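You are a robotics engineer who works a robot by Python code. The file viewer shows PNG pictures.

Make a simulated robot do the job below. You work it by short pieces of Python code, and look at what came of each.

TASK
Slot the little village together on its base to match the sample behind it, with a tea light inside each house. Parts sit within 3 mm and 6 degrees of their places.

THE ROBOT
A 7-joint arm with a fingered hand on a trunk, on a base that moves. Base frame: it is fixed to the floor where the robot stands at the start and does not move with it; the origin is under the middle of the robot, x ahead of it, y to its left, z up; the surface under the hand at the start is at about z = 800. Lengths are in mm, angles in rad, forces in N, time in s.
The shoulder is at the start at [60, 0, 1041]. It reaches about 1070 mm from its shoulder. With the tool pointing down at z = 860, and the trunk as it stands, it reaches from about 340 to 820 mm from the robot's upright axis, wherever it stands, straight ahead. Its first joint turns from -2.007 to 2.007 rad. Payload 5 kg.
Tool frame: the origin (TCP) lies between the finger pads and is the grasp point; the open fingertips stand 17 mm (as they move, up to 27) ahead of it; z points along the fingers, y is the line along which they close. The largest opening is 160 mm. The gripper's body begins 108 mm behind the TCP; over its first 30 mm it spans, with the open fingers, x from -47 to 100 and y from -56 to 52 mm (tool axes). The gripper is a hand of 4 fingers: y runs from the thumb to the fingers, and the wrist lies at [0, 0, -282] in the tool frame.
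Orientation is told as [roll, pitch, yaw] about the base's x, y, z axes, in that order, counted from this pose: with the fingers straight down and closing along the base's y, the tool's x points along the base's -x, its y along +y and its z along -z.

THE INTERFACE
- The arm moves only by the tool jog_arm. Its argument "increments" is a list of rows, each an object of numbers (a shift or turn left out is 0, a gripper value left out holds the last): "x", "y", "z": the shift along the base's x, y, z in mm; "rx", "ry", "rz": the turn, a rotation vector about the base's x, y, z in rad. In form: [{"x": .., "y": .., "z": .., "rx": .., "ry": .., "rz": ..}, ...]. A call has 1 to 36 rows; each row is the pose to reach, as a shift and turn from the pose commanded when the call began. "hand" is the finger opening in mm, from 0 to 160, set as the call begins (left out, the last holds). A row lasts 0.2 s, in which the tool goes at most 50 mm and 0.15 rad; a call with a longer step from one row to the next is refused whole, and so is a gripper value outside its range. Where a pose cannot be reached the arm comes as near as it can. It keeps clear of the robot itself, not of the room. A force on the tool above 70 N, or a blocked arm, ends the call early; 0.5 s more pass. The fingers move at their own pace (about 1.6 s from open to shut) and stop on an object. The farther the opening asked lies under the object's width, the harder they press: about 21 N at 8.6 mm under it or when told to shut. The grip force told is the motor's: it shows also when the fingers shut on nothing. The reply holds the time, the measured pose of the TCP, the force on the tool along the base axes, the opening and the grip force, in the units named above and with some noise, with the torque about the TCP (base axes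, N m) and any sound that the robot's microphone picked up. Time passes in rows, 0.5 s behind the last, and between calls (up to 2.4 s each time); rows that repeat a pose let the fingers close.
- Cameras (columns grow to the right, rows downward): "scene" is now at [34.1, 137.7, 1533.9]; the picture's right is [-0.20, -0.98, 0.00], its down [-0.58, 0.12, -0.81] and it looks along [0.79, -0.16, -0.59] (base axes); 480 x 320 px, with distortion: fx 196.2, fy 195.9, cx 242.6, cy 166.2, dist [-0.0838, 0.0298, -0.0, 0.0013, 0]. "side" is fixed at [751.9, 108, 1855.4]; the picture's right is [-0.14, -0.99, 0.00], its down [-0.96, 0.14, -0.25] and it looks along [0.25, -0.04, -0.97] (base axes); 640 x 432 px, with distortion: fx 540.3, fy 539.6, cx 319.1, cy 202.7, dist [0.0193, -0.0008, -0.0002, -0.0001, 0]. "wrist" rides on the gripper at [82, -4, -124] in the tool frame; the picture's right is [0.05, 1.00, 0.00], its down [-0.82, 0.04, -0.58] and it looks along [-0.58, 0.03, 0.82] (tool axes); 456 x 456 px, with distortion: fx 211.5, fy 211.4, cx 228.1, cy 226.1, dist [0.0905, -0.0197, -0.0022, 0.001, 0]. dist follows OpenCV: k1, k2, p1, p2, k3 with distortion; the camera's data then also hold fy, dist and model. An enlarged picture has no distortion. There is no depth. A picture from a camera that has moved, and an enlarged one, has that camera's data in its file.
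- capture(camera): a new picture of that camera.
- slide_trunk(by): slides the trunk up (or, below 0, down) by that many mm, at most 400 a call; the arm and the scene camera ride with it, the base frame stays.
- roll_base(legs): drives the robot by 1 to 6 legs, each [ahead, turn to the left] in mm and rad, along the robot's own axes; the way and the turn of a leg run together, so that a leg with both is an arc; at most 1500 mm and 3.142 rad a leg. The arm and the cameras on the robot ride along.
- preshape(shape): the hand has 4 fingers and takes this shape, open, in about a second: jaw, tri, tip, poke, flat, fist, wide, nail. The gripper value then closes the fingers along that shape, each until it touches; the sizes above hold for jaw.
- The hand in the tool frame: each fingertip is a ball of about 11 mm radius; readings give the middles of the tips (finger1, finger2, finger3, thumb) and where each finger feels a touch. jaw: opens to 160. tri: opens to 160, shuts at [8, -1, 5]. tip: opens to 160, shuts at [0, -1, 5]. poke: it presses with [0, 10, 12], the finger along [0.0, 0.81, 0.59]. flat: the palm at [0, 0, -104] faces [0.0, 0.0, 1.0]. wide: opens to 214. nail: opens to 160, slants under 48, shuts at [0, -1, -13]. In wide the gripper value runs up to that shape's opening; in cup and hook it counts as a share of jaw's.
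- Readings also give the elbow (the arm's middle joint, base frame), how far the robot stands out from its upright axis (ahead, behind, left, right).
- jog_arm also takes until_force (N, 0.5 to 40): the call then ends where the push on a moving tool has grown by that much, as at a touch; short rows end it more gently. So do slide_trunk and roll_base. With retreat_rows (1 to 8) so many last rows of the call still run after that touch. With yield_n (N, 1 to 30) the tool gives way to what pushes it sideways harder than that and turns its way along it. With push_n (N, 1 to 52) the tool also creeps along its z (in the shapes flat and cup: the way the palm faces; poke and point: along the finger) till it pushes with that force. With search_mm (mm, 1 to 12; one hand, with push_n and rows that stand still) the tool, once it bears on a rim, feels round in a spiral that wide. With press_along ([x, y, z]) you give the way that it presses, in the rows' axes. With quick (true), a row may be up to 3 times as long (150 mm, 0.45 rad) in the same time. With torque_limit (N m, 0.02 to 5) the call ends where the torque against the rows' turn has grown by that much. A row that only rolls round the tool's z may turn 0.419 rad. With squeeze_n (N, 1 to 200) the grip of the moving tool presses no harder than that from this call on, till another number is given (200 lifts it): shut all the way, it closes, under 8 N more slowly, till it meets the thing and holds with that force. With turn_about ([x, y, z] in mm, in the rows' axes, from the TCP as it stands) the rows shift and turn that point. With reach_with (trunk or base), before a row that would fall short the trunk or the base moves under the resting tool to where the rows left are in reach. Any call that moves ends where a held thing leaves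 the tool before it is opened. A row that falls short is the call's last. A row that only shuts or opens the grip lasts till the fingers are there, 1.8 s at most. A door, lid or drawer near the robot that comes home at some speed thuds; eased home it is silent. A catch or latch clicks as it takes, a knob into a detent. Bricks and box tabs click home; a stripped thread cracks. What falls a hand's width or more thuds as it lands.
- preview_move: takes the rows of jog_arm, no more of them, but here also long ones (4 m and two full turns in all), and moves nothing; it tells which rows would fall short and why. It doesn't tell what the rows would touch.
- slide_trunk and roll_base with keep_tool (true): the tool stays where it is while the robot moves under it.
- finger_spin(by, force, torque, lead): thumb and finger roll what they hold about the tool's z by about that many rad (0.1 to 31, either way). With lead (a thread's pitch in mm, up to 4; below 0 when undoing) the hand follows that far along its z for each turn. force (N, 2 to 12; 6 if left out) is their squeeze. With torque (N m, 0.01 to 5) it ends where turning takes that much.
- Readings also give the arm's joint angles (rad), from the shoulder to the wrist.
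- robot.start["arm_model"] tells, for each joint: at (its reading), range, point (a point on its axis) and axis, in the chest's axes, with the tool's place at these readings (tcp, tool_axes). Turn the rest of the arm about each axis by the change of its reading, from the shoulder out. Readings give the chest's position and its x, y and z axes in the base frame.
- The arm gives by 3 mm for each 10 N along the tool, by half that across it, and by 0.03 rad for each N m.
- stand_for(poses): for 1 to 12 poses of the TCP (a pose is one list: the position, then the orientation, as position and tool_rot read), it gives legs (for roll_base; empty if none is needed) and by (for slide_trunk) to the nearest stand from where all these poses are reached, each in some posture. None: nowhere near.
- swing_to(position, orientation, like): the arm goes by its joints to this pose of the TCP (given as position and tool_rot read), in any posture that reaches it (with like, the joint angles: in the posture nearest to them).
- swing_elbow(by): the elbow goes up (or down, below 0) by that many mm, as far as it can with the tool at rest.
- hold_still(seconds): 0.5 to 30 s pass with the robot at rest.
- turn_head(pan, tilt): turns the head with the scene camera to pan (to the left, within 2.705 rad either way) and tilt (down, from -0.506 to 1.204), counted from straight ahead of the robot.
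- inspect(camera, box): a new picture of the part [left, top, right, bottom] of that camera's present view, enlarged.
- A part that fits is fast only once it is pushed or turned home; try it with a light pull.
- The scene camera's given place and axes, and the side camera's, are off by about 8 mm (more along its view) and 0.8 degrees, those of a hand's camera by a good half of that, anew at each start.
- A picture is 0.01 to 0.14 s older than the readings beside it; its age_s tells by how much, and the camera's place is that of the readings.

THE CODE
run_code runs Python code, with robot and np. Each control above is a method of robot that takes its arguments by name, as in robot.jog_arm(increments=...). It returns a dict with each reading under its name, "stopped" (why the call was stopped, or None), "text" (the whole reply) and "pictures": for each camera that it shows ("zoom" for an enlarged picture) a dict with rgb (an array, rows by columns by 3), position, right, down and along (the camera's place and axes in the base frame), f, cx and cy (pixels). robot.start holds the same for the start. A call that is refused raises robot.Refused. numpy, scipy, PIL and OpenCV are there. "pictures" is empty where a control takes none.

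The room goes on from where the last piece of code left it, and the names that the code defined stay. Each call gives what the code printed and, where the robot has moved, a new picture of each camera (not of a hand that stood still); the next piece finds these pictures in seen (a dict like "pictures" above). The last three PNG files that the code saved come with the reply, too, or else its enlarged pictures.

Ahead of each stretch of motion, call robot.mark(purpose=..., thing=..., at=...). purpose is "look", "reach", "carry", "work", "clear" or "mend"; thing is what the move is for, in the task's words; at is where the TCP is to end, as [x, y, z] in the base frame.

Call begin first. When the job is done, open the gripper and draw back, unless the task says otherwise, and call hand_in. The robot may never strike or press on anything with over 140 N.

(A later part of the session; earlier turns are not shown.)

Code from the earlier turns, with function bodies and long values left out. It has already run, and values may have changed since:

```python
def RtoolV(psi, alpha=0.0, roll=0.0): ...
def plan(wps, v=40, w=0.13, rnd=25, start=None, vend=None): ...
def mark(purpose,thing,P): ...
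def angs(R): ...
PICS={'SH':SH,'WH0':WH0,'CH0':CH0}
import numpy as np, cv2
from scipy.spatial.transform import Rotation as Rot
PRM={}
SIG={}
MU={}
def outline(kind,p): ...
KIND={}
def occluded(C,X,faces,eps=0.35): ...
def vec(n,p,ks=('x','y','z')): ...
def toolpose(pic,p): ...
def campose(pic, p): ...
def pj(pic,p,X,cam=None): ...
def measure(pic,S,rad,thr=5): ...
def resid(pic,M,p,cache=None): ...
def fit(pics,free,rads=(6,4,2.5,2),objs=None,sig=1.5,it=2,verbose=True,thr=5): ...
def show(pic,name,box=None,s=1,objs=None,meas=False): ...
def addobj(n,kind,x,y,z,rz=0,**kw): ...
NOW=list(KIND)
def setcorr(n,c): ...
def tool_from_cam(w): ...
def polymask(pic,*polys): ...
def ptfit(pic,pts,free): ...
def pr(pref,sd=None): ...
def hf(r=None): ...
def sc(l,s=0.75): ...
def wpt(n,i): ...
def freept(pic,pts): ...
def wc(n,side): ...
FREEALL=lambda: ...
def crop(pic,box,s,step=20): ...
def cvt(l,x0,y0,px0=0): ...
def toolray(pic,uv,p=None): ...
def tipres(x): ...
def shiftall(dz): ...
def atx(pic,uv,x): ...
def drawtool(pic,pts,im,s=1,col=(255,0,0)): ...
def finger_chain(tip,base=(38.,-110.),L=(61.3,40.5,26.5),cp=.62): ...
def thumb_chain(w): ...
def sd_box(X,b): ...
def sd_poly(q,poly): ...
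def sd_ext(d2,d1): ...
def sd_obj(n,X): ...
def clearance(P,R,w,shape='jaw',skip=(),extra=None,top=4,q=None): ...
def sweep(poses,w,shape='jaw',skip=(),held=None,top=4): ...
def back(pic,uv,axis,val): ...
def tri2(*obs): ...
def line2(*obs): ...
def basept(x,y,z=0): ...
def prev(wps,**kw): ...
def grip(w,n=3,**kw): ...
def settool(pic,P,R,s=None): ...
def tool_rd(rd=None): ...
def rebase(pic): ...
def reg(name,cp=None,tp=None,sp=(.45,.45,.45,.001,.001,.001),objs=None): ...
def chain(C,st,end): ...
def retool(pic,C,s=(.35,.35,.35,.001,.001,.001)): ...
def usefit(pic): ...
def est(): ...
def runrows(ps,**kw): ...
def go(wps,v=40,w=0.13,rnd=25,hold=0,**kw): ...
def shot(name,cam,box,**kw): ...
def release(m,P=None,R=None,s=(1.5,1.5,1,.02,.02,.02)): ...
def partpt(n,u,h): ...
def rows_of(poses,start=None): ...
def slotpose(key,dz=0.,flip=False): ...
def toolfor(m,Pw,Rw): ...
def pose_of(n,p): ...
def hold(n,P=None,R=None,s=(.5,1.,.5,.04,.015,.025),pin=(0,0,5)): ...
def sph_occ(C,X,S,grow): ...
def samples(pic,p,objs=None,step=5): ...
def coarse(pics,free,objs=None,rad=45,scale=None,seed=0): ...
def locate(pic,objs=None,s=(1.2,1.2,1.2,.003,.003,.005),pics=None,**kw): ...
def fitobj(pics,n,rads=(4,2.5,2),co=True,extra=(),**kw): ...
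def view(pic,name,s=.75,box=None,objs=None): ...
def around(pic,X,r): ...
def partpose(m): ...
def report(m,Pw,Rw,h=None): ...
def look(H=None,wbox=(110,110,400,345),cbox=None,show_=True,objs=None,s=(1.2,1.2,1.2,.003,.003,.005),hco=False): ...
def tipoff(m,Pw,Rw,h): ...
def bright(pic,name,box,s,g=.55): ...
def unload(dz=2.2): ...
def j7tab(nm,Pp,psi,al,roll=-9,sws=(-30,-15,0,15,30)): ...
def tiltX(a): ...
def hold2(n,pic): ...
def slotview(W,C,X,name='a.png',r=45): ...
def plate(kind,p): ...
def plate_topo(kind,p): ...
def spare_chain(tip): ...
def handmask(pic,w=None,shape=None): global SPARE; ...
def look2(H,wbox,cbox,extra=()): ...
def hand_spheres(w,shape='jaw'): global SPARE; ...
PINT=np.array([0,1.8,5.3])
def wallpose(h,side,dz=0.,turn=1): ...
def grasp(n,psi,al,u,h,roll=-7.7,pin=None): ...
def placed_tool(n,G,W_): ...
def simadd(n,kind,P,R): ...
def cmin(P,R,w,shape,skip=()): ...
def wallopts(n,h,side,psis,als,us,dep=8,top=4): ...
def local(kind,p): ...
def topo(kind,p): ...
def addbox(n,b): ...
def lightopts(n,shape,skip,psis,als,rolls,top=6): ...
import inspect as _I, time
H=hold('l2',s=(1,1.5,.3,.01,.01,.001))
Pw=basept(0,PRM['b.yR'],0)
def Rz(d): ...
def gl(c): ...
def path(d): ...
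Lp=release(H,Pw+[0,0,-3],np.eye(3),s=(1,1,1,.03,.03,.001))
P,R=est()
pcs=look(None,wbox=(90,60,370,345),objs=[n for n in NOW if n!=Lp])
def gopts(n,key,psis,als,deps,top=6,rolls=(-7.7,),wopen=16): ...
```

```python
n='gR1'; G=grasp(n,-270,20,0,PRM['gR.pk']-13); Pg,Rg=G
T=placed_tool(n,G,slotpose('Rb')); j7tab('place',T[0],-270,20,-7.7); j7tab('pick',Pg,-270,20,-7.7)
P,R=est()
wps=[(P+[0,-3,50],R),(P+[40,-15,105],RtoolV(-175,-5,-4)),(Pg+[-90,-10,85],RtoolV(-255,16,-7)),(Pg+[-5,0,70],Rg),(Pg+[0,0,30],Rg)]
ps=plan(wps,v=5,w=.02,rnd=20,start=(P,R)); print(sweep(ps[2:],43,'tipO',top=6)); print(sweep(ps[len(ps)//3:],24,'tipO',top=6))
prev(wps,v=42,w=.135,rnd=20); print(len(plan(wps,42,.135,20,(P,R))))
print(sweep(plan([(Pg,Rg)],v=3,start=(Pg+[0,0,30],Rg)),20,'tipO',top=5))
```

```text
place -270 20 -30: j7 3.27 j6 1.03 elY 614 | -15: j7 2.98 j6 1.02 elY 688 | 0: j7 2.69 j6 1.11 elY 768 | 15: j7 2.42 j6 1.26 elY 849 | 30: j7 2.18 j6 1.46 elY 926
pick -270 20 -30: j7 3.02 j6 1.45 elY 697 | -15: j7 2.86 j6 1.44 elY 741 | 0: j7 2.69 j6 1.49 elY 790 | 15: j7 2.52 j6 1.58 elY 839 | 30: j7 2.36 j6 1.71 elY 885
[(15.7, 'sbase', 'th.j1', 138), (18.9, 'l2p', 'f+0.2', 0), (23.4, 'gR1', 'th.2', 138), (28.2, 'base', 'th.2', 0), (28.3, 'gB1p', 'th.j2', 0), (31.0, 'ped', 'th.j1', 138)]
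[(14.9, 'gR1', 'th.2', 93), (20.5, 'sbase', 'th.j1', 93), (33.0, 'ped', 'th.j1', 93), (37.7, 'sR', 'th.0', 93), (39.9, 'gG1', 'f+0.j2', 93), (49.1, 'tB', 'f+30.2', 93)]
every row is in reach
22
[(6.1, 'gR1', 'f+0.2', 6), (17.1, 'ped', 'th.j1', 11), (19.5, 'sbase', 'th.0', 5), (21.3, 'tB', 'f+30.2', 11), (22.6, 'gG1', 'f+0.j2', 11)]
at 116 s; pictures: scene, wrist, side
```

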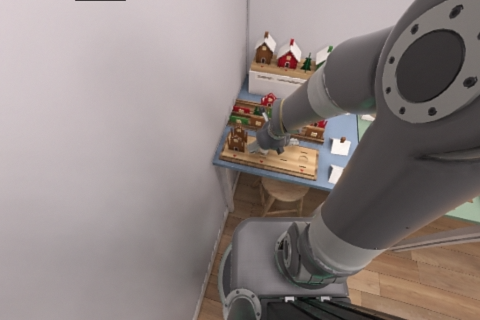

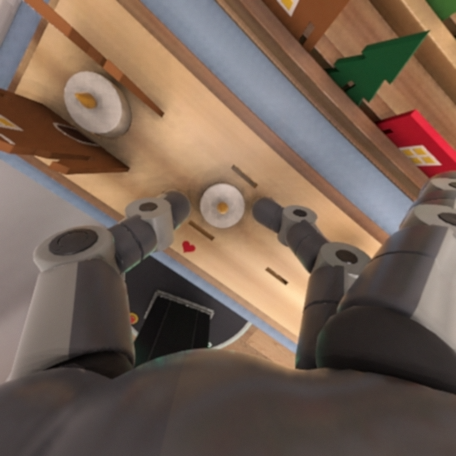

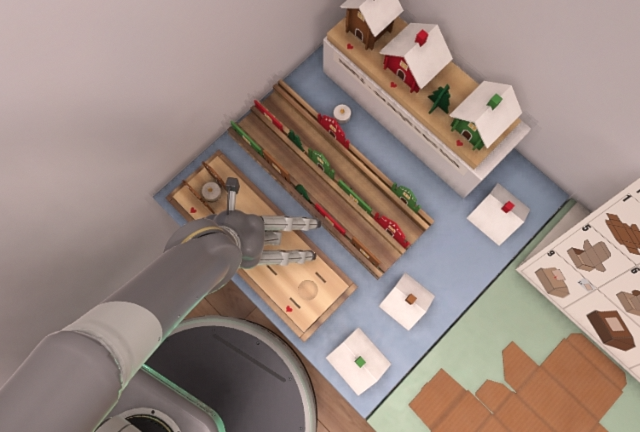

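```python
mark('reach','red gable',Pg)
r=go(wps,v=42,w=.135,rnd=20,squeeze_n=200)
pcs=look(None,wbox=(100,30,330,300)); view(pcs[0],'a.png',0.5); print(est()[0]-Pg)
```

```text
t 120.7 V [667.41 938.76 927.7 ] ang [90.42 19.94 -7.91] F(V) [ 0.54 -0.78  0.3 ] T(V) [-0.02  0.   -0.01] w 43.0 grip 0.0 stop None
   q [0.103, 0.77, 0.009, 1.164, -0.098, 1.574, 2.677] elbow [ 328.  789. 1296.] chest z 1042.1
   fingertips: [[30.3, 124.3, -15.5], [-0.3, 33.4, 7.1], [-29.7, 123.6, -15.2], [0.2, -34.3, 5.2]] | joints allow a turn about the tool's z of: [1.396, -6.109]
   read-aim [ 2.17 -1.05  0.49] [0.05 0.27 0.4 ]
fit: W33 n=1087 med=0.32
tp120.7. x=1.05(0.04) y=1.47(0.05) z=1.00(0.04) rx=0.01(0.03) ry=0.04(0.03) rz=0.46(0.01)
score 0.75 tool [668.11 940.5  927.5 ] [90.56 20.01 -7.95]
[ 2.56  0.46 30.52]
at 121 s; pictures: scene, wrist, side, a.png
```

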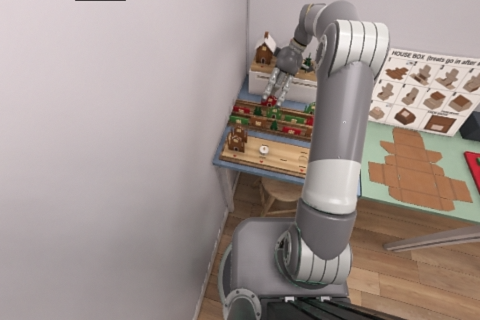

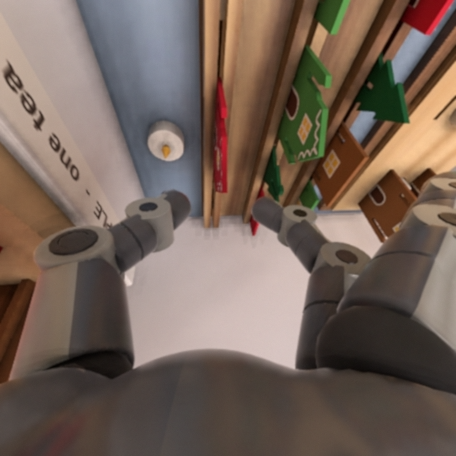

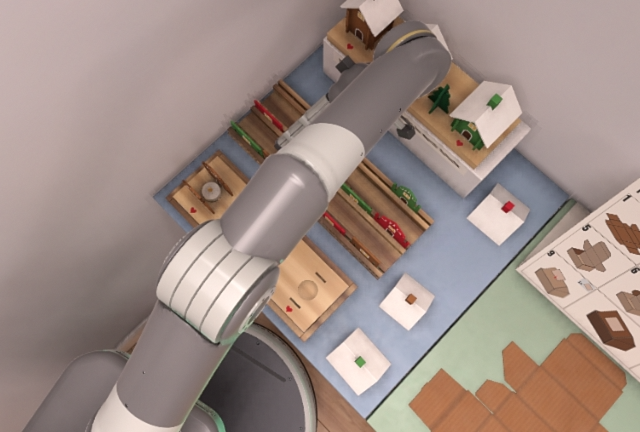

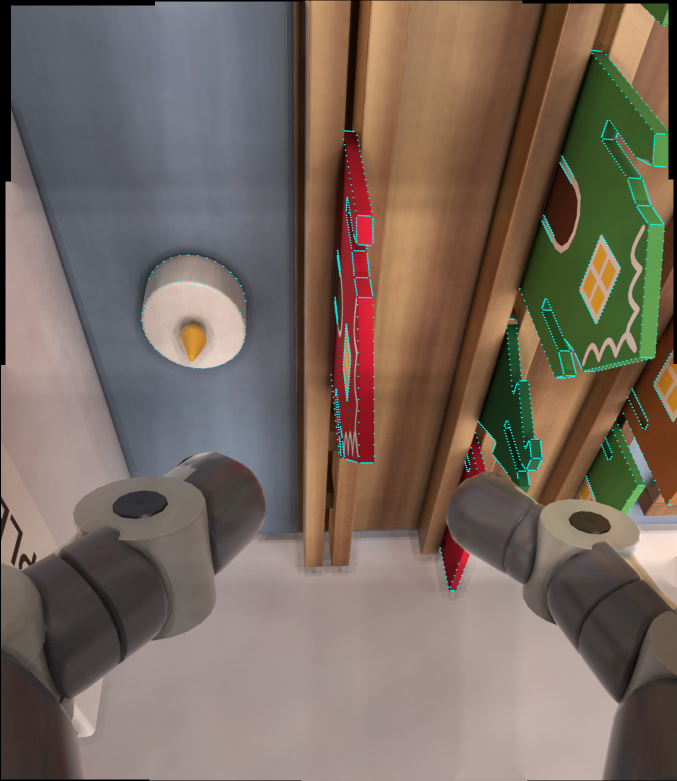

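```python
P,R=est()
r=go([(Pg+[0,0,17],Rg),(Pg,Rg)],v=12,rnd=4,hand=18)
pcs=look(None,wbox=(100,30,330,300)); view(pcs[0],'a.png',0.5); P,R=est(); print(P-Pg, P+R@PINT-partpt(n,0,PRM['gR.pk']-13))
```

```text
t 122.1 V [664.41 938.74 898.  ] ang [89.96 19.88 -7.85] F(V) [ 0.48 -0.86  0.4 ] T(V) [-0.01  0.01 -0.01] w 17.2 grip 0.1 stop None
   q [0.101, 0.785, 0.003, 1.216, -0.054, 1.491, 2.69] elbow [ 333.  789. 1288.] chest z 1042.1
   fingertips: [[29.9, 122.5, -12.1], [0.0, 17.6, 5.6], [-30.4, 124.4, -13.5], [0.4, -20.2, 3.6]] | joints allow a turn about the tool's z of: [1.396, -6.283]
   read-aim [-0.68 -1.65  0.69] [-0.01  0.24 -0.13]
fit: W34 n=863 med=0.45
tp122.1. x=0.08(0.03) y=1.79(0.06) z=0.50(0.05) rx=-0.10(0.05) ry=-0.15(0.04) rz=0.39(0.02)
score 0.79 tool [664.57 940.36 896.46] [90.2  19.79 -7.4 ]
[-0.97  0.32 -0.51] [-0.95  0.31 -0.52]
at 122 s; pictures: scene, wrist, side, a.png
```

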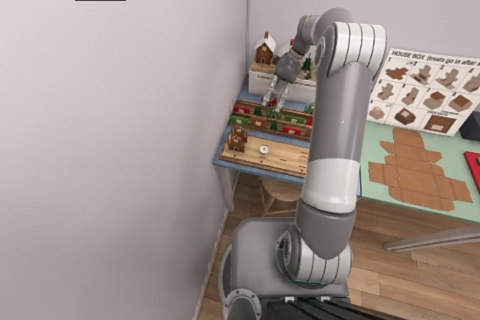

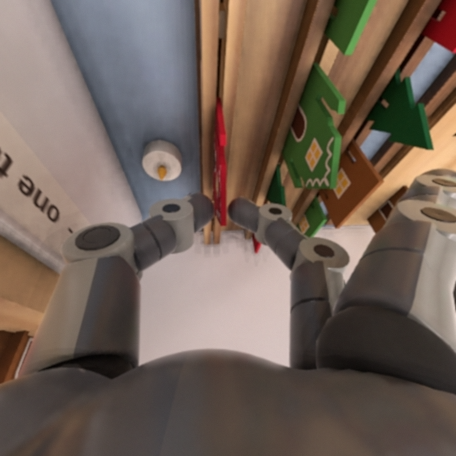

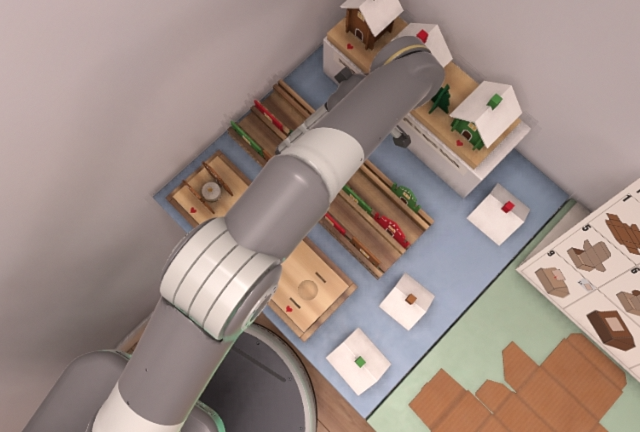

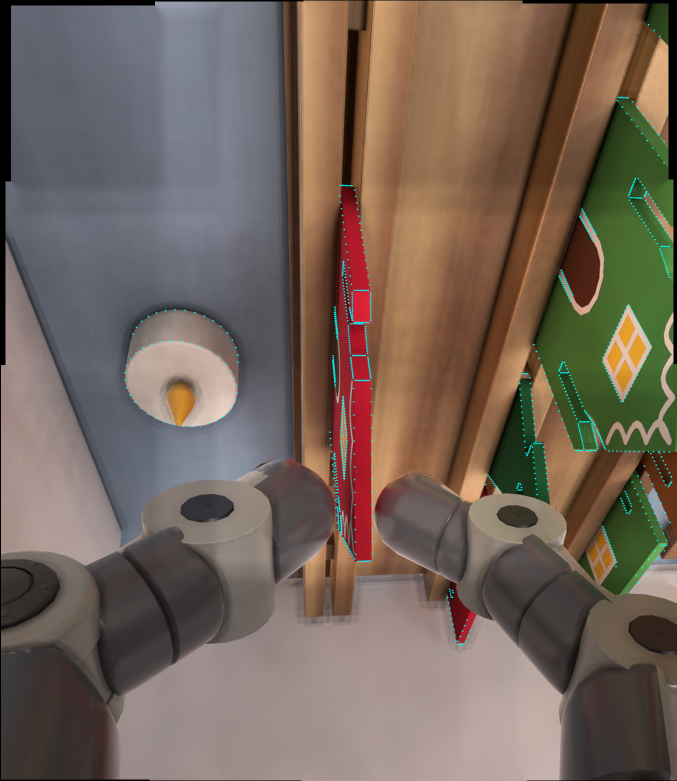

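```python
P,R=est()
r=runrows([(P+[.8,0,0],R)]*4,hand=0)
pcs=look(None,wbox=(100,30,330,300),objs=[m for m in NOW if m!=n]); H=hold2(n,pcs[0]); view(pcs[0],'a.png',0.5); P,R=est(); print(P-Pg, partpose(H)[0]-vec(n,PRM))
```

```text
t 124.0 V [664.49 937.68 896.7 ] ang [89.96 19.88 -7.85] F(V) [-0.18  0.76 -0.5 ] T(V) [-0.04  0.   -0.02] w 1.4 grip 21.1 stop None
   q [0.101, 0.789, 0.003, 1.211, -0.056, 1.494, 2.69] elbow [ 334.  788. 1287.] chest z 1042.1
   mean force: [-0.14, 0.43, 0.08] | fingertips: [[30.2, 105.9, -1.1], [0.4, 8.9, 5.7], [-30.1, 105.7, -1.2], [0.5, -12.1, 2.6]] | touch: [-, [-0.3, 2.3, 5.0], -, [0.9, -2.2, 2.8]] | joints allow a turn about the tool's z of: [1.396, -6.283]
   read-aim [-0.18 -2.53  0.16] [ 0.08  0.47 -0.05]
fit: W35 n=540 med=0.26
tp124.0. x=0.97(0.05) y=1.73(0.05) z=0.33(0.06) rx=0.06(0.03) ry=0.18(0.03) rz=0.41(0.02)
score 0.83 tool [666.27 940.3  896.3 ] [90.11 19.95 -7.76]
fit: W35 n=290 med=0.35
score 0.77 gR1h. x=-0.21(0.13) y=-2.05(0.04) z=-1.05(0.30) rx=-1.51(0.05) ry=-0.21(0.16) rz=0.66(0.05)
[ 0.73  0.26 -0.67] [0.02 0.11 0.89]
at 124 s; pictures: scene, wrist, side, a.png
```

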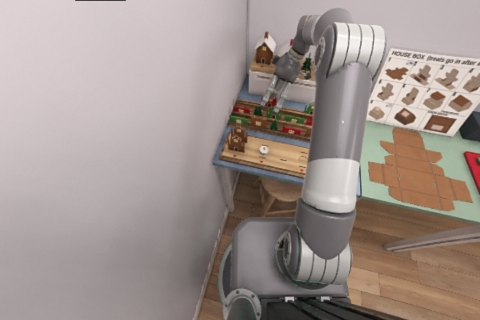

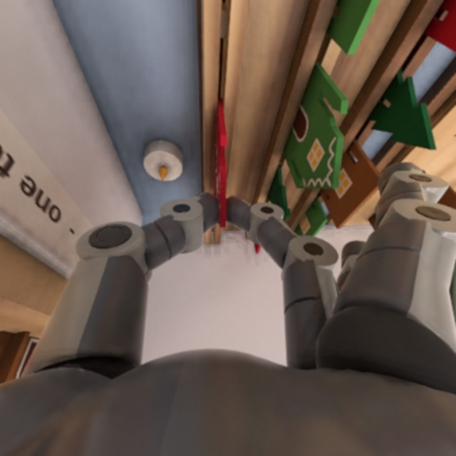

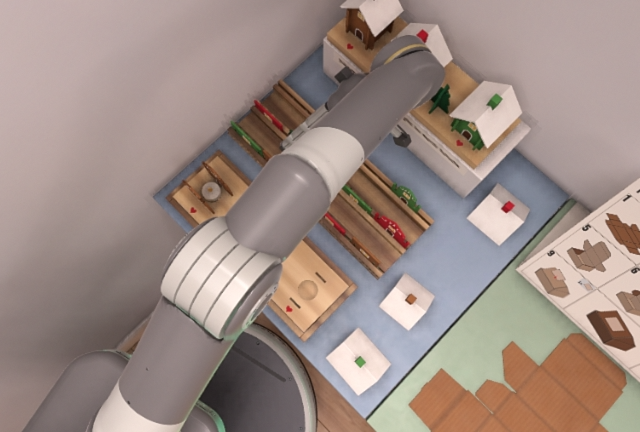

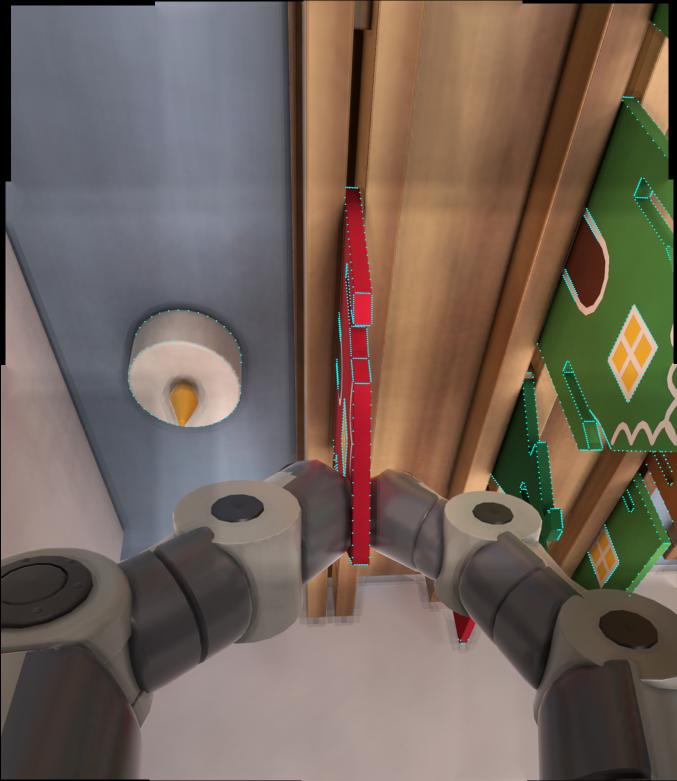

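```python
Pw,Rw=slotpose('Rb')
def carry_path(H,Pw,Rw,above,lift,mid=None,up0=35,drift=(0,0)):
    P,R=est(); Pt,Rt=toolfor(H,Pw,Rw)
    zt=P[2]+lift; dv=(Pt-P)*[1,1,0]; L_=np.linalg.norm(dv); u=dv/L_
    wps=[(P+[0,0,up0],R),(P+[drift[0],drift[1],lift-12],R)]
    if mid is None: wps+=[(np.r_[(P+u*35)[:2],zt],R),(np.r_[(Pt-u*45)[:2],max(zt-15,Pt[2]+above+45)],Rt)]
    else: wps+=mid
    wps+=[(Pt+[0,0,above+28],Rt),(Pt+[0,0,above],Rt)]
    return wps
wps=carry_path(H,Pw,Rw,12.9+15,120,drift=(-8,0))
ps=plan(wps,v=5,w=.02,rnd=15,start=est()); print(sweep(ps[6:],1,'tipU',held=H,top=8))
ps=plan(wps,v=40,w=.13,rnd=15,start=est()); print([np.round(p[0]).tolist() for p in ps]); print(angs(wps[-1][1]))
```

```text
[(9.8, 'l2p', 'extra', 72), (10.4, 'rail3', 'extra', 0), (15.0, 'base', 'extra', 72), (22.3, 'gG1', 'extra', 29), (26.2, 'sbase', 'th.j1', 0), (32.4, 'rackfloor', 'extra', 0), (34.2, 'gB2p', 'extra', 65), (35.2, 'tB', 'extra', 43)]
[[666.0, 940.0, 913.0], [665.0, 940.0, 944.0], [661.0, 940.0, 981.0], [646.0, 938.0, 1010.0], [611.0, 934.0, 1014.0], [574.0, 930.0, 1011.0], [537.0, 926.0, 1007.0], [501.0, 922.0, 1003.0], [470.0, 918.0, 988.0], [445.0, 915.0, 961.0], [438.0, 914.0, 938.0], [438.0, 914.0, 927.0]]
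[90.79 19.91 -6.1 ]
at 124 s; pictures: none, as the robot has not moved
```

```python
mark('carry','red gable',toolfor(H,Pw,Rw)[0])
P,R=est(); ps=[(P+[0,0,6],R)]+plan(wps,v=40,w=.13,rnd=15,start=(P+[0,0,6],R))
r=runrows(ps)
CB=(230,120,310,172)
W,C=look2(H,(100,30,300,250),CB); report(H,Pw,Rw); slotview(W,C,Pw)
```

```text
t 127.0 V [436.97 912.49 924.5 ] ang [90.53 20.05 -5.96] F(V) [ 0.62 -0.34 -0.2 ] T(V) [0.   0.02 0.  ] w 1.9 grip 21.1 stop None
   q [0.061, 0.192, -0.021, 2.087, 0.14, 1.129, 2.695] elbow [ 145.  765. 1418.] chest z 1042.4
   fingertips: [[29.4, 98.6, 2.8], [0.4, 8.9, 5.7], [-30.0, 99.5, 3.3], [0.5, -12.1, 2.6]] | touch: [-, [0.4, 1.8, 5.0], -, [0.4, -1.7, 4.2]] | joints allow a turn about the tool's z of: [0.349, -6.283]
   read-aim [-0.8  -2.14 -1.67] [ 0.09 -0.19 -0.38]
fit: W36 n=486 med=0.26
tp127.0. x=-1.03(0.08) y=2.24(0.11) z=-1.10(0.07) rx=0.11(0.07) ry=-0.06(0.04) rz=0.16(0.02)
score 0.80 tool [435.97 915.   925.28] [90.63 19.97 -5.84]
fit: C36 n=542 med=0.25
fit: W36 n=315 med=0.28 C36 n=43 med=0.25
score 0.00 gR1h. x=-0.15(0.09) y=-1.96(0.03) z=-1.43(0.22) rx=-0.90(0.05) ry=-0.25(0.12) rz=0.27(0.05)
fit: W36 n=833 med=0.26 C36 n=581 med=0.23
gR1h. x=-0.16(0.09) y=-2.03(0.03) z=-1.41(0.21) rx=-0.77(0.03) ry=-0.27(0.12) rz=0.43(0.04)
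offset at h=-12.9 (part axes: across, along, up) [-0.41  0.56 26.77] angles (in-plane, tilt, yaw) [ 0.14 -1.01 -0.3 ]
at 127 s; pictures: scene, wrist, side, a.png
```

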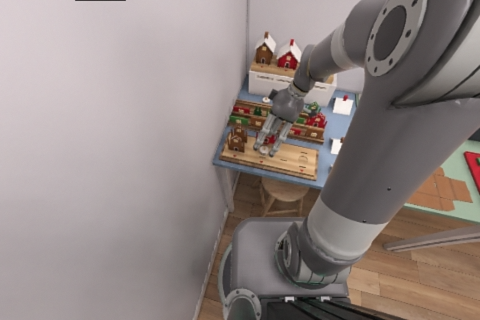

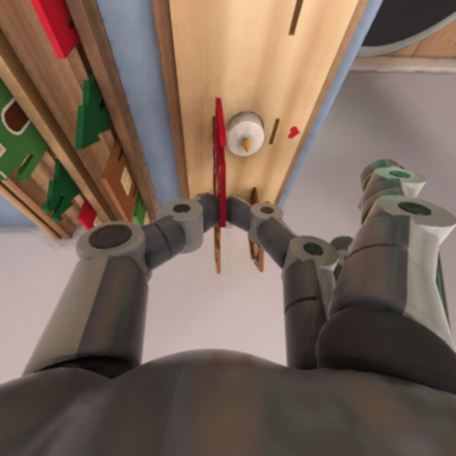

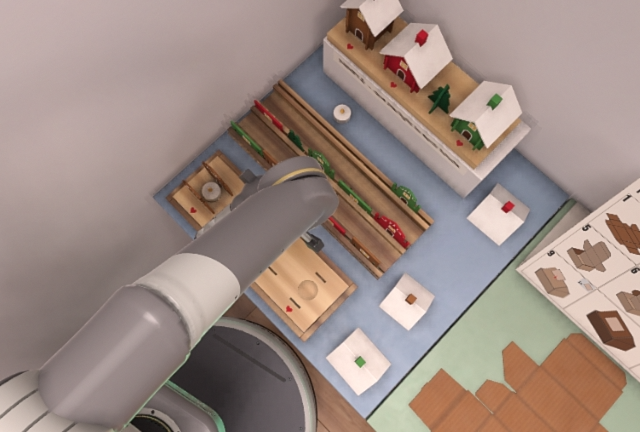

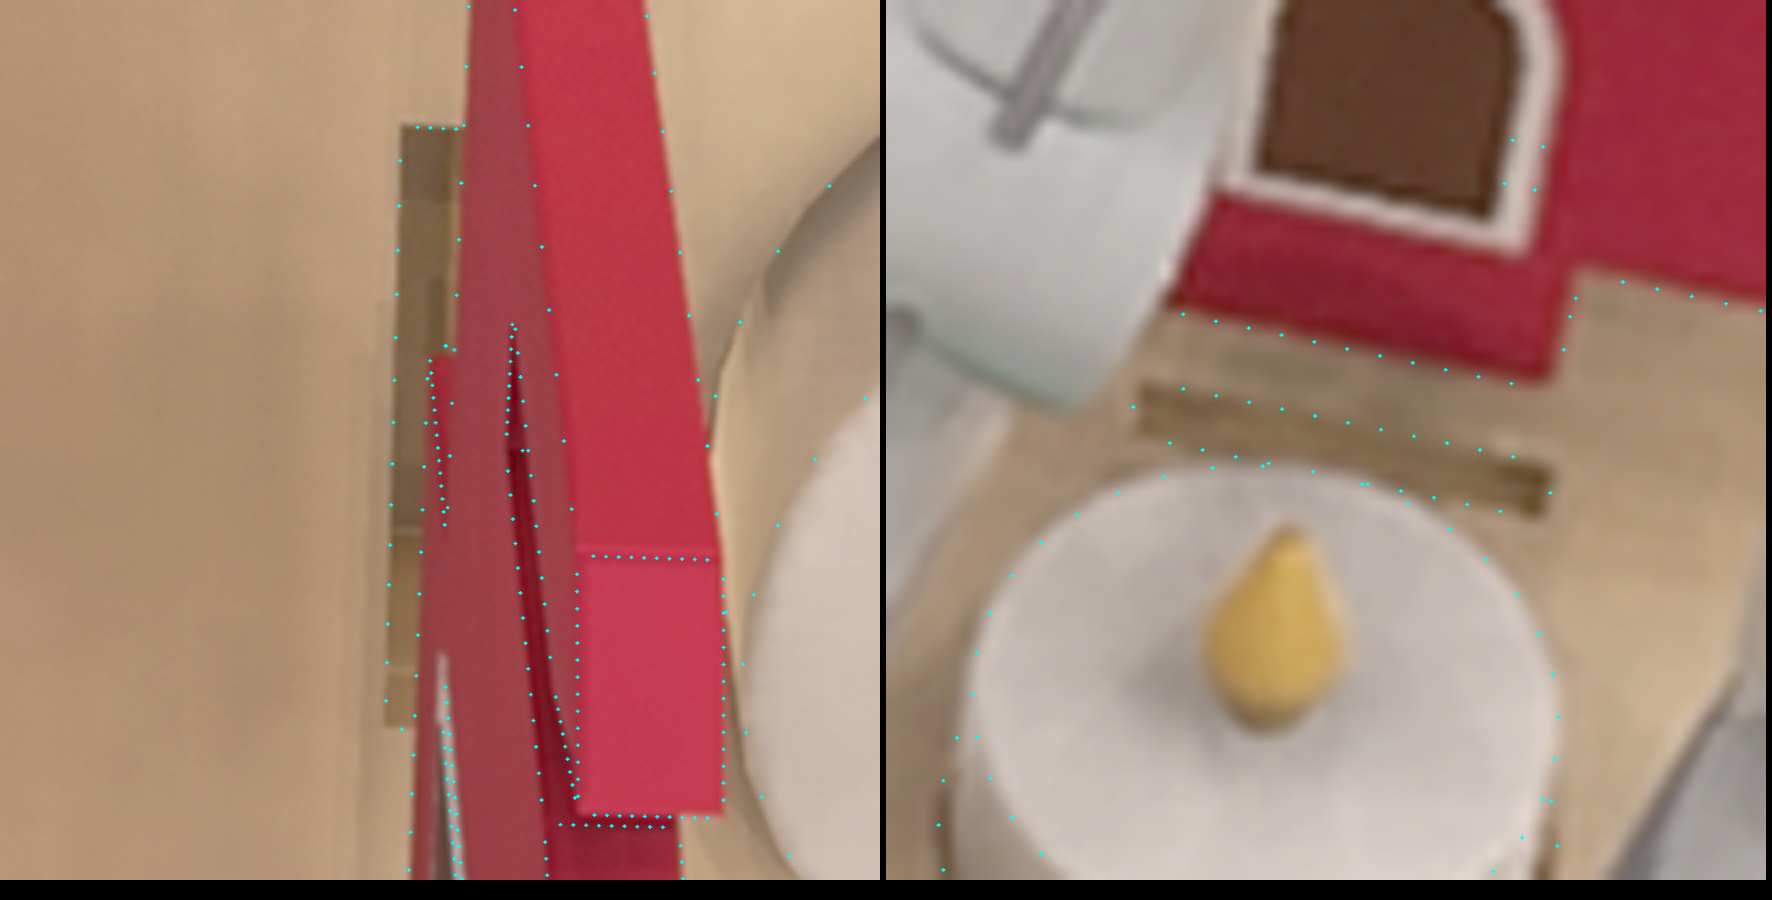

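```python
def approach(H,Pw,Rw,up,v=6):
    Pt,Rt=toolfor(H,Pw+Rw[:,2]*up,Rw); P,R=est()
    mid=Pt+(P-Pt)*[.15,.15,.55]
    return runrows([((P+mid)/2,Rot.from_matrix([R,Rt]).mean().as_matrix()),(mid,Rt),(Pt+(P-Pt)*[0,0,.15],Rt),(Pt,Rt)])
r=approach(H,Pw,Rw,12.9+2)
W,C=look2(H,(100,30,300,250),CB); report(H,Pw,Rw); slotview(W,C,Pw)
```

```text
t 128.2 V [438.15 912.74 915.1 ] ang [90.53 19.77 -6.7 ] F(V) [ 0.08 -0.06 -0.3 ] T(V) [-0.01  0.01  0.  ] w 1.9 grip 20.8 stop None
   q [0.061, 0.222, -0.021, 2.079, 0.143, 1.124, 2.688] elbow [ 157.  766. 1410.] chest z 1042.4
   fingertips: [[29.4, 98.6, 2.8], [0.4, 8.9, 5.7], [-30.0, 99.5, 3.3], [0.5, -12.1, 2.6]] | touch: [-, [-0.7, 2.8, 4.4], -, [0.2, -2.6, 3.9]] | joints allow a turn about the tool's z of: [0.349, -6.283]
   read-aim [ 0.43 -2.06  1.73] [-0.06 -0.18 -0.13]
fit: W37 n=398 med=0.27
tp128.2. x=-0.98(0.08) y=1.71(0.09) z=-0.03(0.07) rx=0.04(0.06) ry=-0.31(0.04) rz=0.16(0.03)
score 0.85 tool [438.05 914.14 914.47] [90.65 19.77 -6.65]
fit: C37 n=523 med=0.24
fit: W37 n=358 med=0.27 C37 n=43 med=0.24
score 0.00 gR1h. x=-0.15(0.09) y=-2.02(0.03) z=-1.45(0.21) rx=-0.75(0.03) ry=-0.28(0.12) rz=0.43(0.04)
fit: W37 n=747 med=0.27 C37 n=563 med=0.25
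gR1h. x=-0.15(0.09) y=-2.02(0.03) z=-1.43(0.21) rx=-0.75(0.03) ry=-0.27(0.12) rz=0.43(0.04)
offset at h=-12.9 (part axes: across, along, up) [ 0.48 -0.64 15.99] angles (in-plane, tilt, yaw) [-0.07 -0.27 -0.01]
at 128 s; pictures: scene, wrist, side, a.png
```

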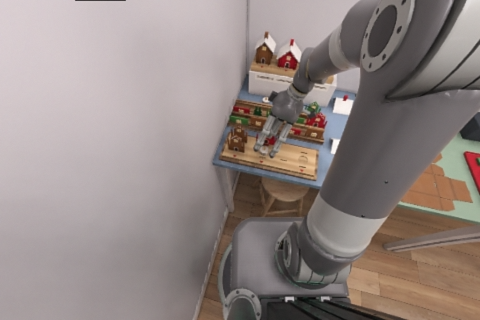

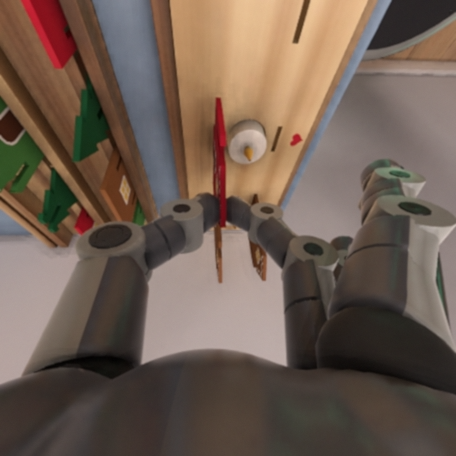

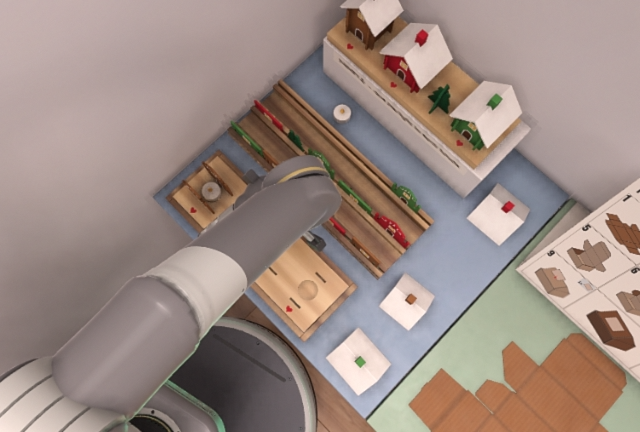

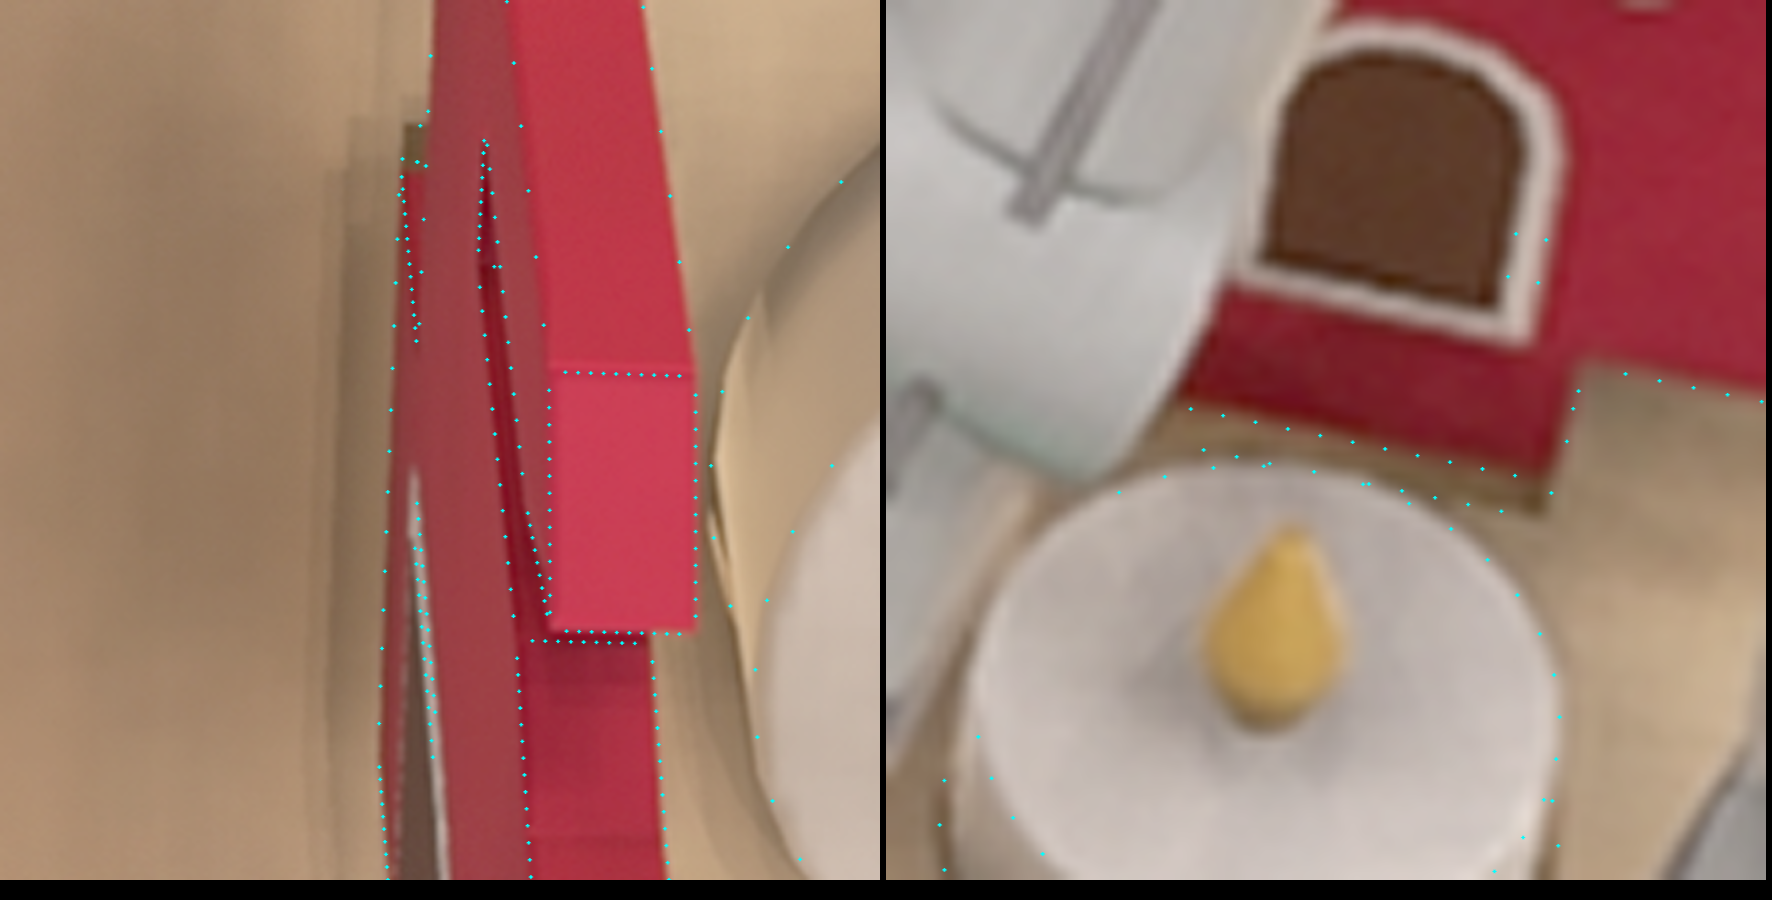

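```python
pcs=[PICS[k] for k in ('W36','C36','W37','C37')]
print({k:(round(PRM[k],2),round(MU[k],2),SIG[k]) for k in PRM if k.startswith('gR.') or k in('tl','tw','t')})
for k in ('gR.pk','gR.cz','gR.sb','gR.wz'): SIG[k]=1.0
SIG[H+'.z']=1.5
sd=fit(pcs,[H+'.','gR.pk','gR.cz','gR.sb','gR.wz','gR.hw','gR.sc'],rads=(4,3,2),objs=[H]); pr([H+'.','gR.'],sd); report(H,Pw,Rw); slotview(W,C,Pw)
```

```text
{'tw': (13.16, 13.2, 0.5), 'tl': (12.87, 14.0, 2), 'gR.hw': (42.15, 42.7, 1), 'gR.sc': (33.15, 33.7, 1), 'gR.sb': (22.89, 23.3, 1), 'gR.pk': (88.46, 88.0, 1), 'gR.sl': (1.0, 1.0, 0.1), 'gR.cz': (41.95, 44.5, 3), 'gR.ww': (8.08, 8.2, 0.5), 'gR.wh': (8.1, 8.5, 0.5), 'gR.wz': (48.25, 48.0, 2)}
fit: W36 n=364 med=0.21 C36 n=44 med=0.23 W37 n=365 med=0.20 C37 n=43 med=0.27
gR1h. x=0.14(0.24) y=-2.05(0.04) z=-1.52(0.24) rx=-0.79(0.03) ry=-0.60(0.23) rz=0.41(0.03)
gR. hw=42.15(0.09) sc=33.09(0.08) sb=23.00(0.48) pk=88.78(0.32) sl=1.00 cz=41.73(0.31) ww=8.08 wh=8.10 wz=47.99(0.41)
offset at h=-12.9 (part axes: across, along, up) [ 0.45 -0.43 15.97] angles (in-plane, tilt, yaw) [ 0.26 -0.23 -0.01]
at 128 s; pictures: a.png
```

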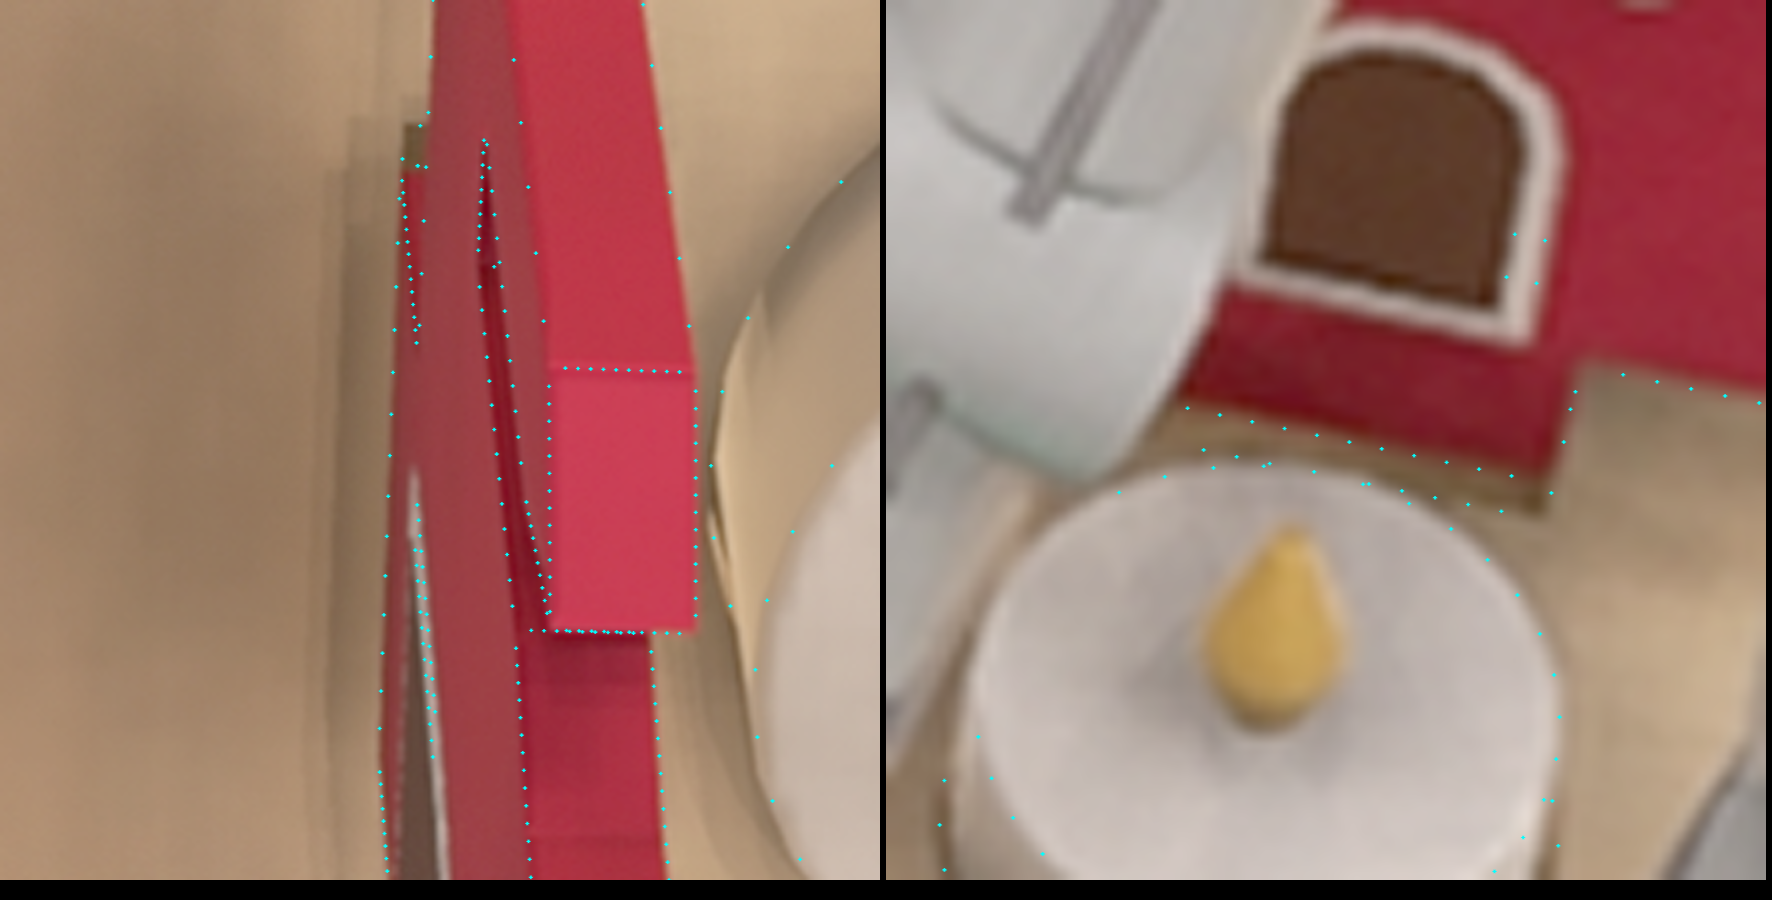

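```python
def ease(dxy,dz,R=None,n=None,**kw):
    P,R_=est(); R=R_ if R is None else R; n=n or max(3,int(np.ceil(abs(dz)/1.0)))
    d=np.r_[dxy,0]
    return runrows([(P+d*min(1,(i+1)/2)+[0,0,-dz*(i+1)/n],R) for i in range(n)],**kw)
r=ease([-.45,.55],4.8)
W,C=look2(H,(100,30,300,250),CB); report(H,Pw,Rw); slotview(W,C,Pw)
```

```text
t 129.5 V [438.04 912.08 908.9 ] ang [90.53 19.77 -6.7 ] F(V) [-0.18 -0.24 -0.6 ] T(V) [-0.01  0.02  0.  ] w 1.9 grip 21.0 stop None
   q [0.108, 0.23, 0.031, 2.082, 0.138, 1.107, 2.7] elbow [ 160.  764. 1409.] chest z 1042.1
   fingertips: [[29.4, 98.6, 2.8], [0.4, 8.9, 5.7], [-30.0, 99.5, 3.3], [0.5, -12.1, 2.6]] | touch: [-, [-0.1, 1.9, 4.6], -, [-0.1, -2.5, 3.7]] | joints allow a turn about the tool's z of: [0.349, -6.283]
   read-aim [ 0.93 -2.43 -0.05] [-0.    0.09 -0.13]
fit: W38 n=364 med=0.28
tp129.5. x=-0.70(0.09) y=1.41(0.09) z=0.36(0.07) rx=0.06(0.07) ry=-0.37(0.04) rz=0.14(0.03)
score 0.87 tool [437.88 914.39 910.07] [90.66 19.78 -6.59]
fit: C38 n=515 med=0.24
fit: W38 n=350 med=0.22 C38 n=37 med=0.24
score 0.00 gR1h. x=0.12(0.09) y=-2.05(0.03) z=-1.47(0.22) rx=-0.88(0.03) ry=-0.57(0.12) rz=0.46(0.04)
fit: W38 n=724 med=0.24 C38 n=552 med=0.24
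gR1h. x=0.12(0.09) y=-2.05(0.03) z=-1.47(0.22) rx=-0.88(0.03) ry=-0.57(0.12) rz=0.46(0.04)
offset at h=-12.9 (part axes: across, along, up) [ 0.18 -0.19 11.53] angles (in-plane, tilt, yaw) [ 0.24 -0.19 -0.04]
at 130 s; pictures: scene, wrist, side, a.png
```

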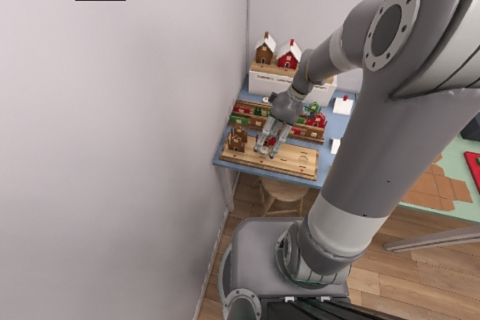

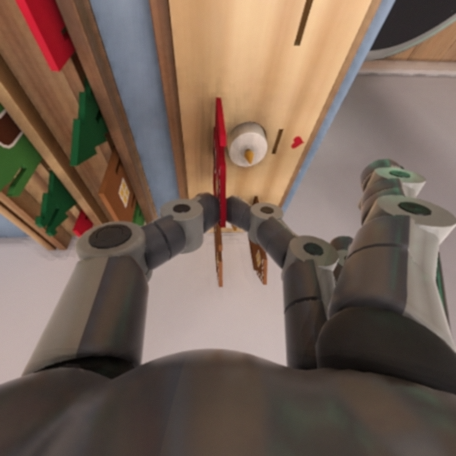

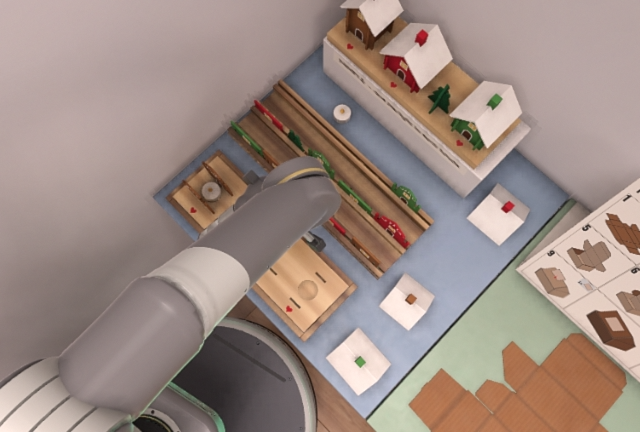

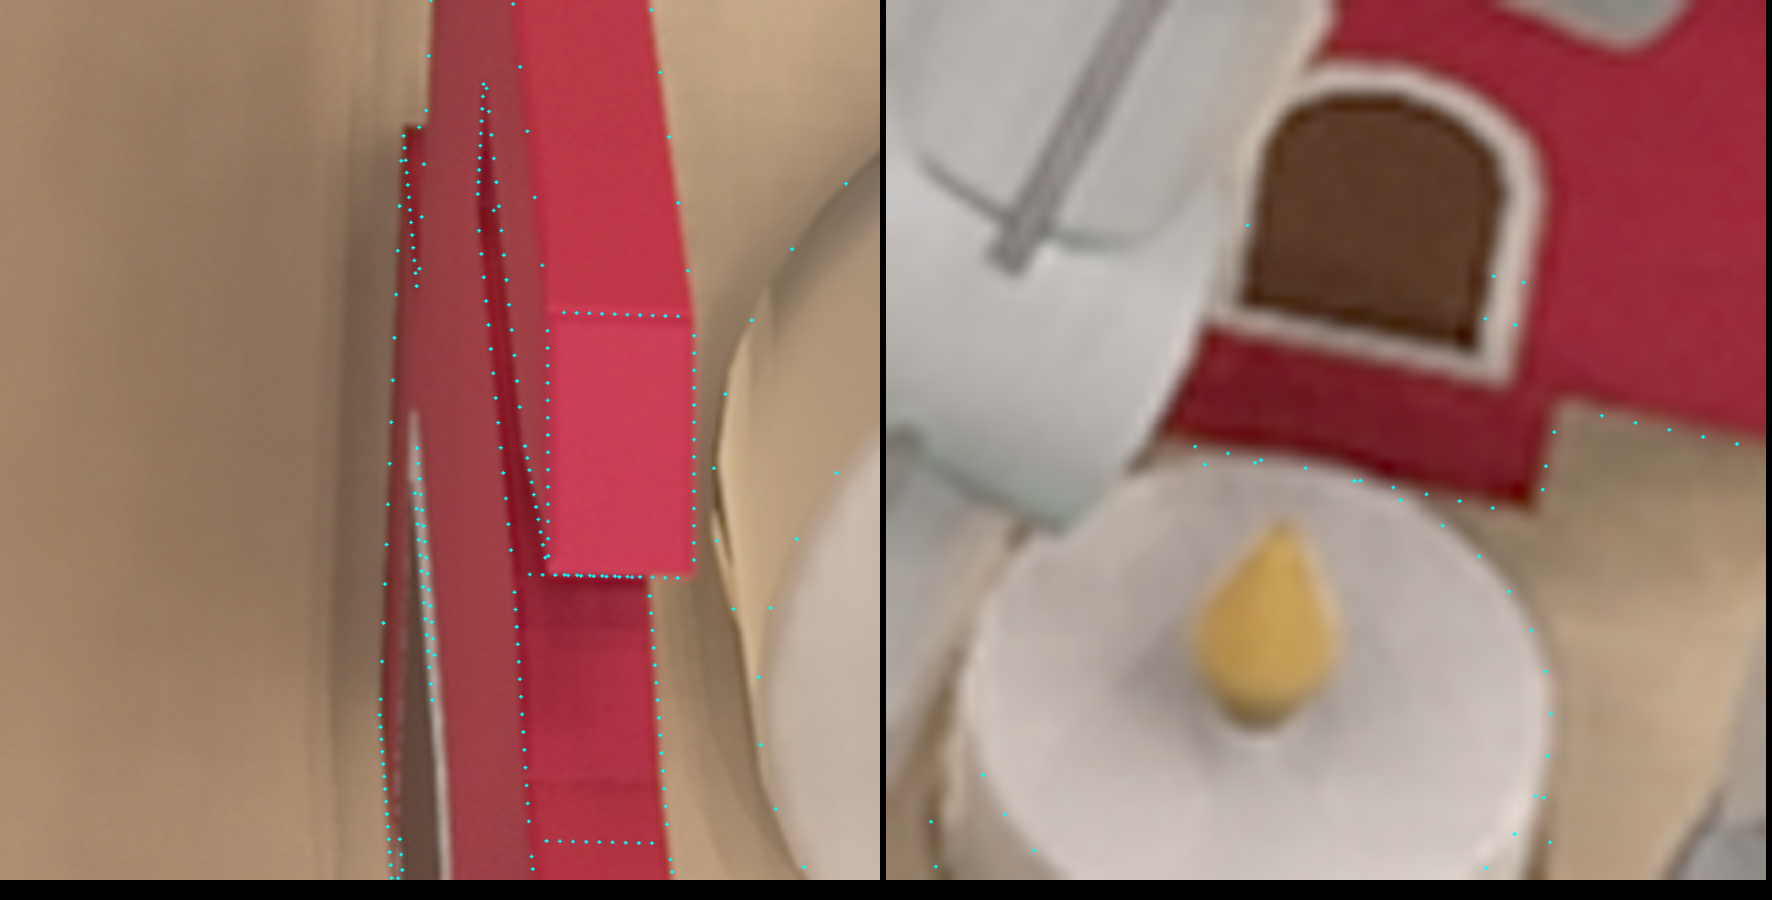

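```python
mark('work','red gable',toolfor(H,Pw,Rw)[0])
P,R=est()
r=runrows([(P+[-.15,.15,-d],R) for d in (1.5,4.5,8,11,12.6,13.6)],until_force=8)
W,C=look2(H,(100,30,300,250),CB); report(H,Pw,Rw); slotview(W,C,Pw)
```

```text
t 130.9 V [438.79 913.26 896.6 ] ang [90.53 19.77 -6.7 ] F(V) [-0.16 -0.38  2.8 ] T(V) [-0.03  0.02  0.03] w 2.0 grip 21.5 stop None
   q [0.108, 0.25, 0.031, 2.093, 0.157, 1.072, 2.695] elbow [ 170.  764. 1409.] chest z 1042.2
   fingertips: [[29.4, 98.6, 2.8], [0.4, 8.9, 5.7], [-30.0, 99.5, 3.3], [0.3, -11.1, 3.2]] | touch: [-, [-0.3, 2.0, 4.1], -, [0.2, -1.5, 4.0]] | joints allow a turn about the tool's z of: [0.349, -6.283]
   read-aim [ 1.15 -1.82  0.89] [-0.04  0.11 -0.1 ]
fit: W39 n=322 med=0.27
tp130.9. x=-0.52(0.09) y=1.24(0.09) z=1.96(0.07) rx=0.08(0.06) ry=-0.37(0.05) rz=0.15(0.03)
score 0.85 tool [437.91 914.37 898.07] [90.67 19.8  -6.58]
fit: C39 n=508 med=0.25
fit: W39 n=296 med=0.21 C39 n=31 med=0.20
score 0.00 gR1h. x=0.05(0.10) y=-1.98(0.03) z=-1.48(0.26) rx=-0.86(0.05) ry=-0.43(0.29) rz=0.48(0.05)
fit: W39 n=614 med=0.24 C39 n=537 med=0.24
gR1h. x=0.05(0.10) y=-1.98(0.03) z=-1.49(0.26) rx=-0.86(0.05) ry=-0.43(0.29) rz=0.48(0.05)
offset at h=-12.9 (part axes: across, along, up) [ 0.2  -0.34 -0.44] angles (in-plane, tilt, yaw) [ 0.12 -0.21 -0.04]
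at 131 s; pictures: scene, wrist, side, a.png
```

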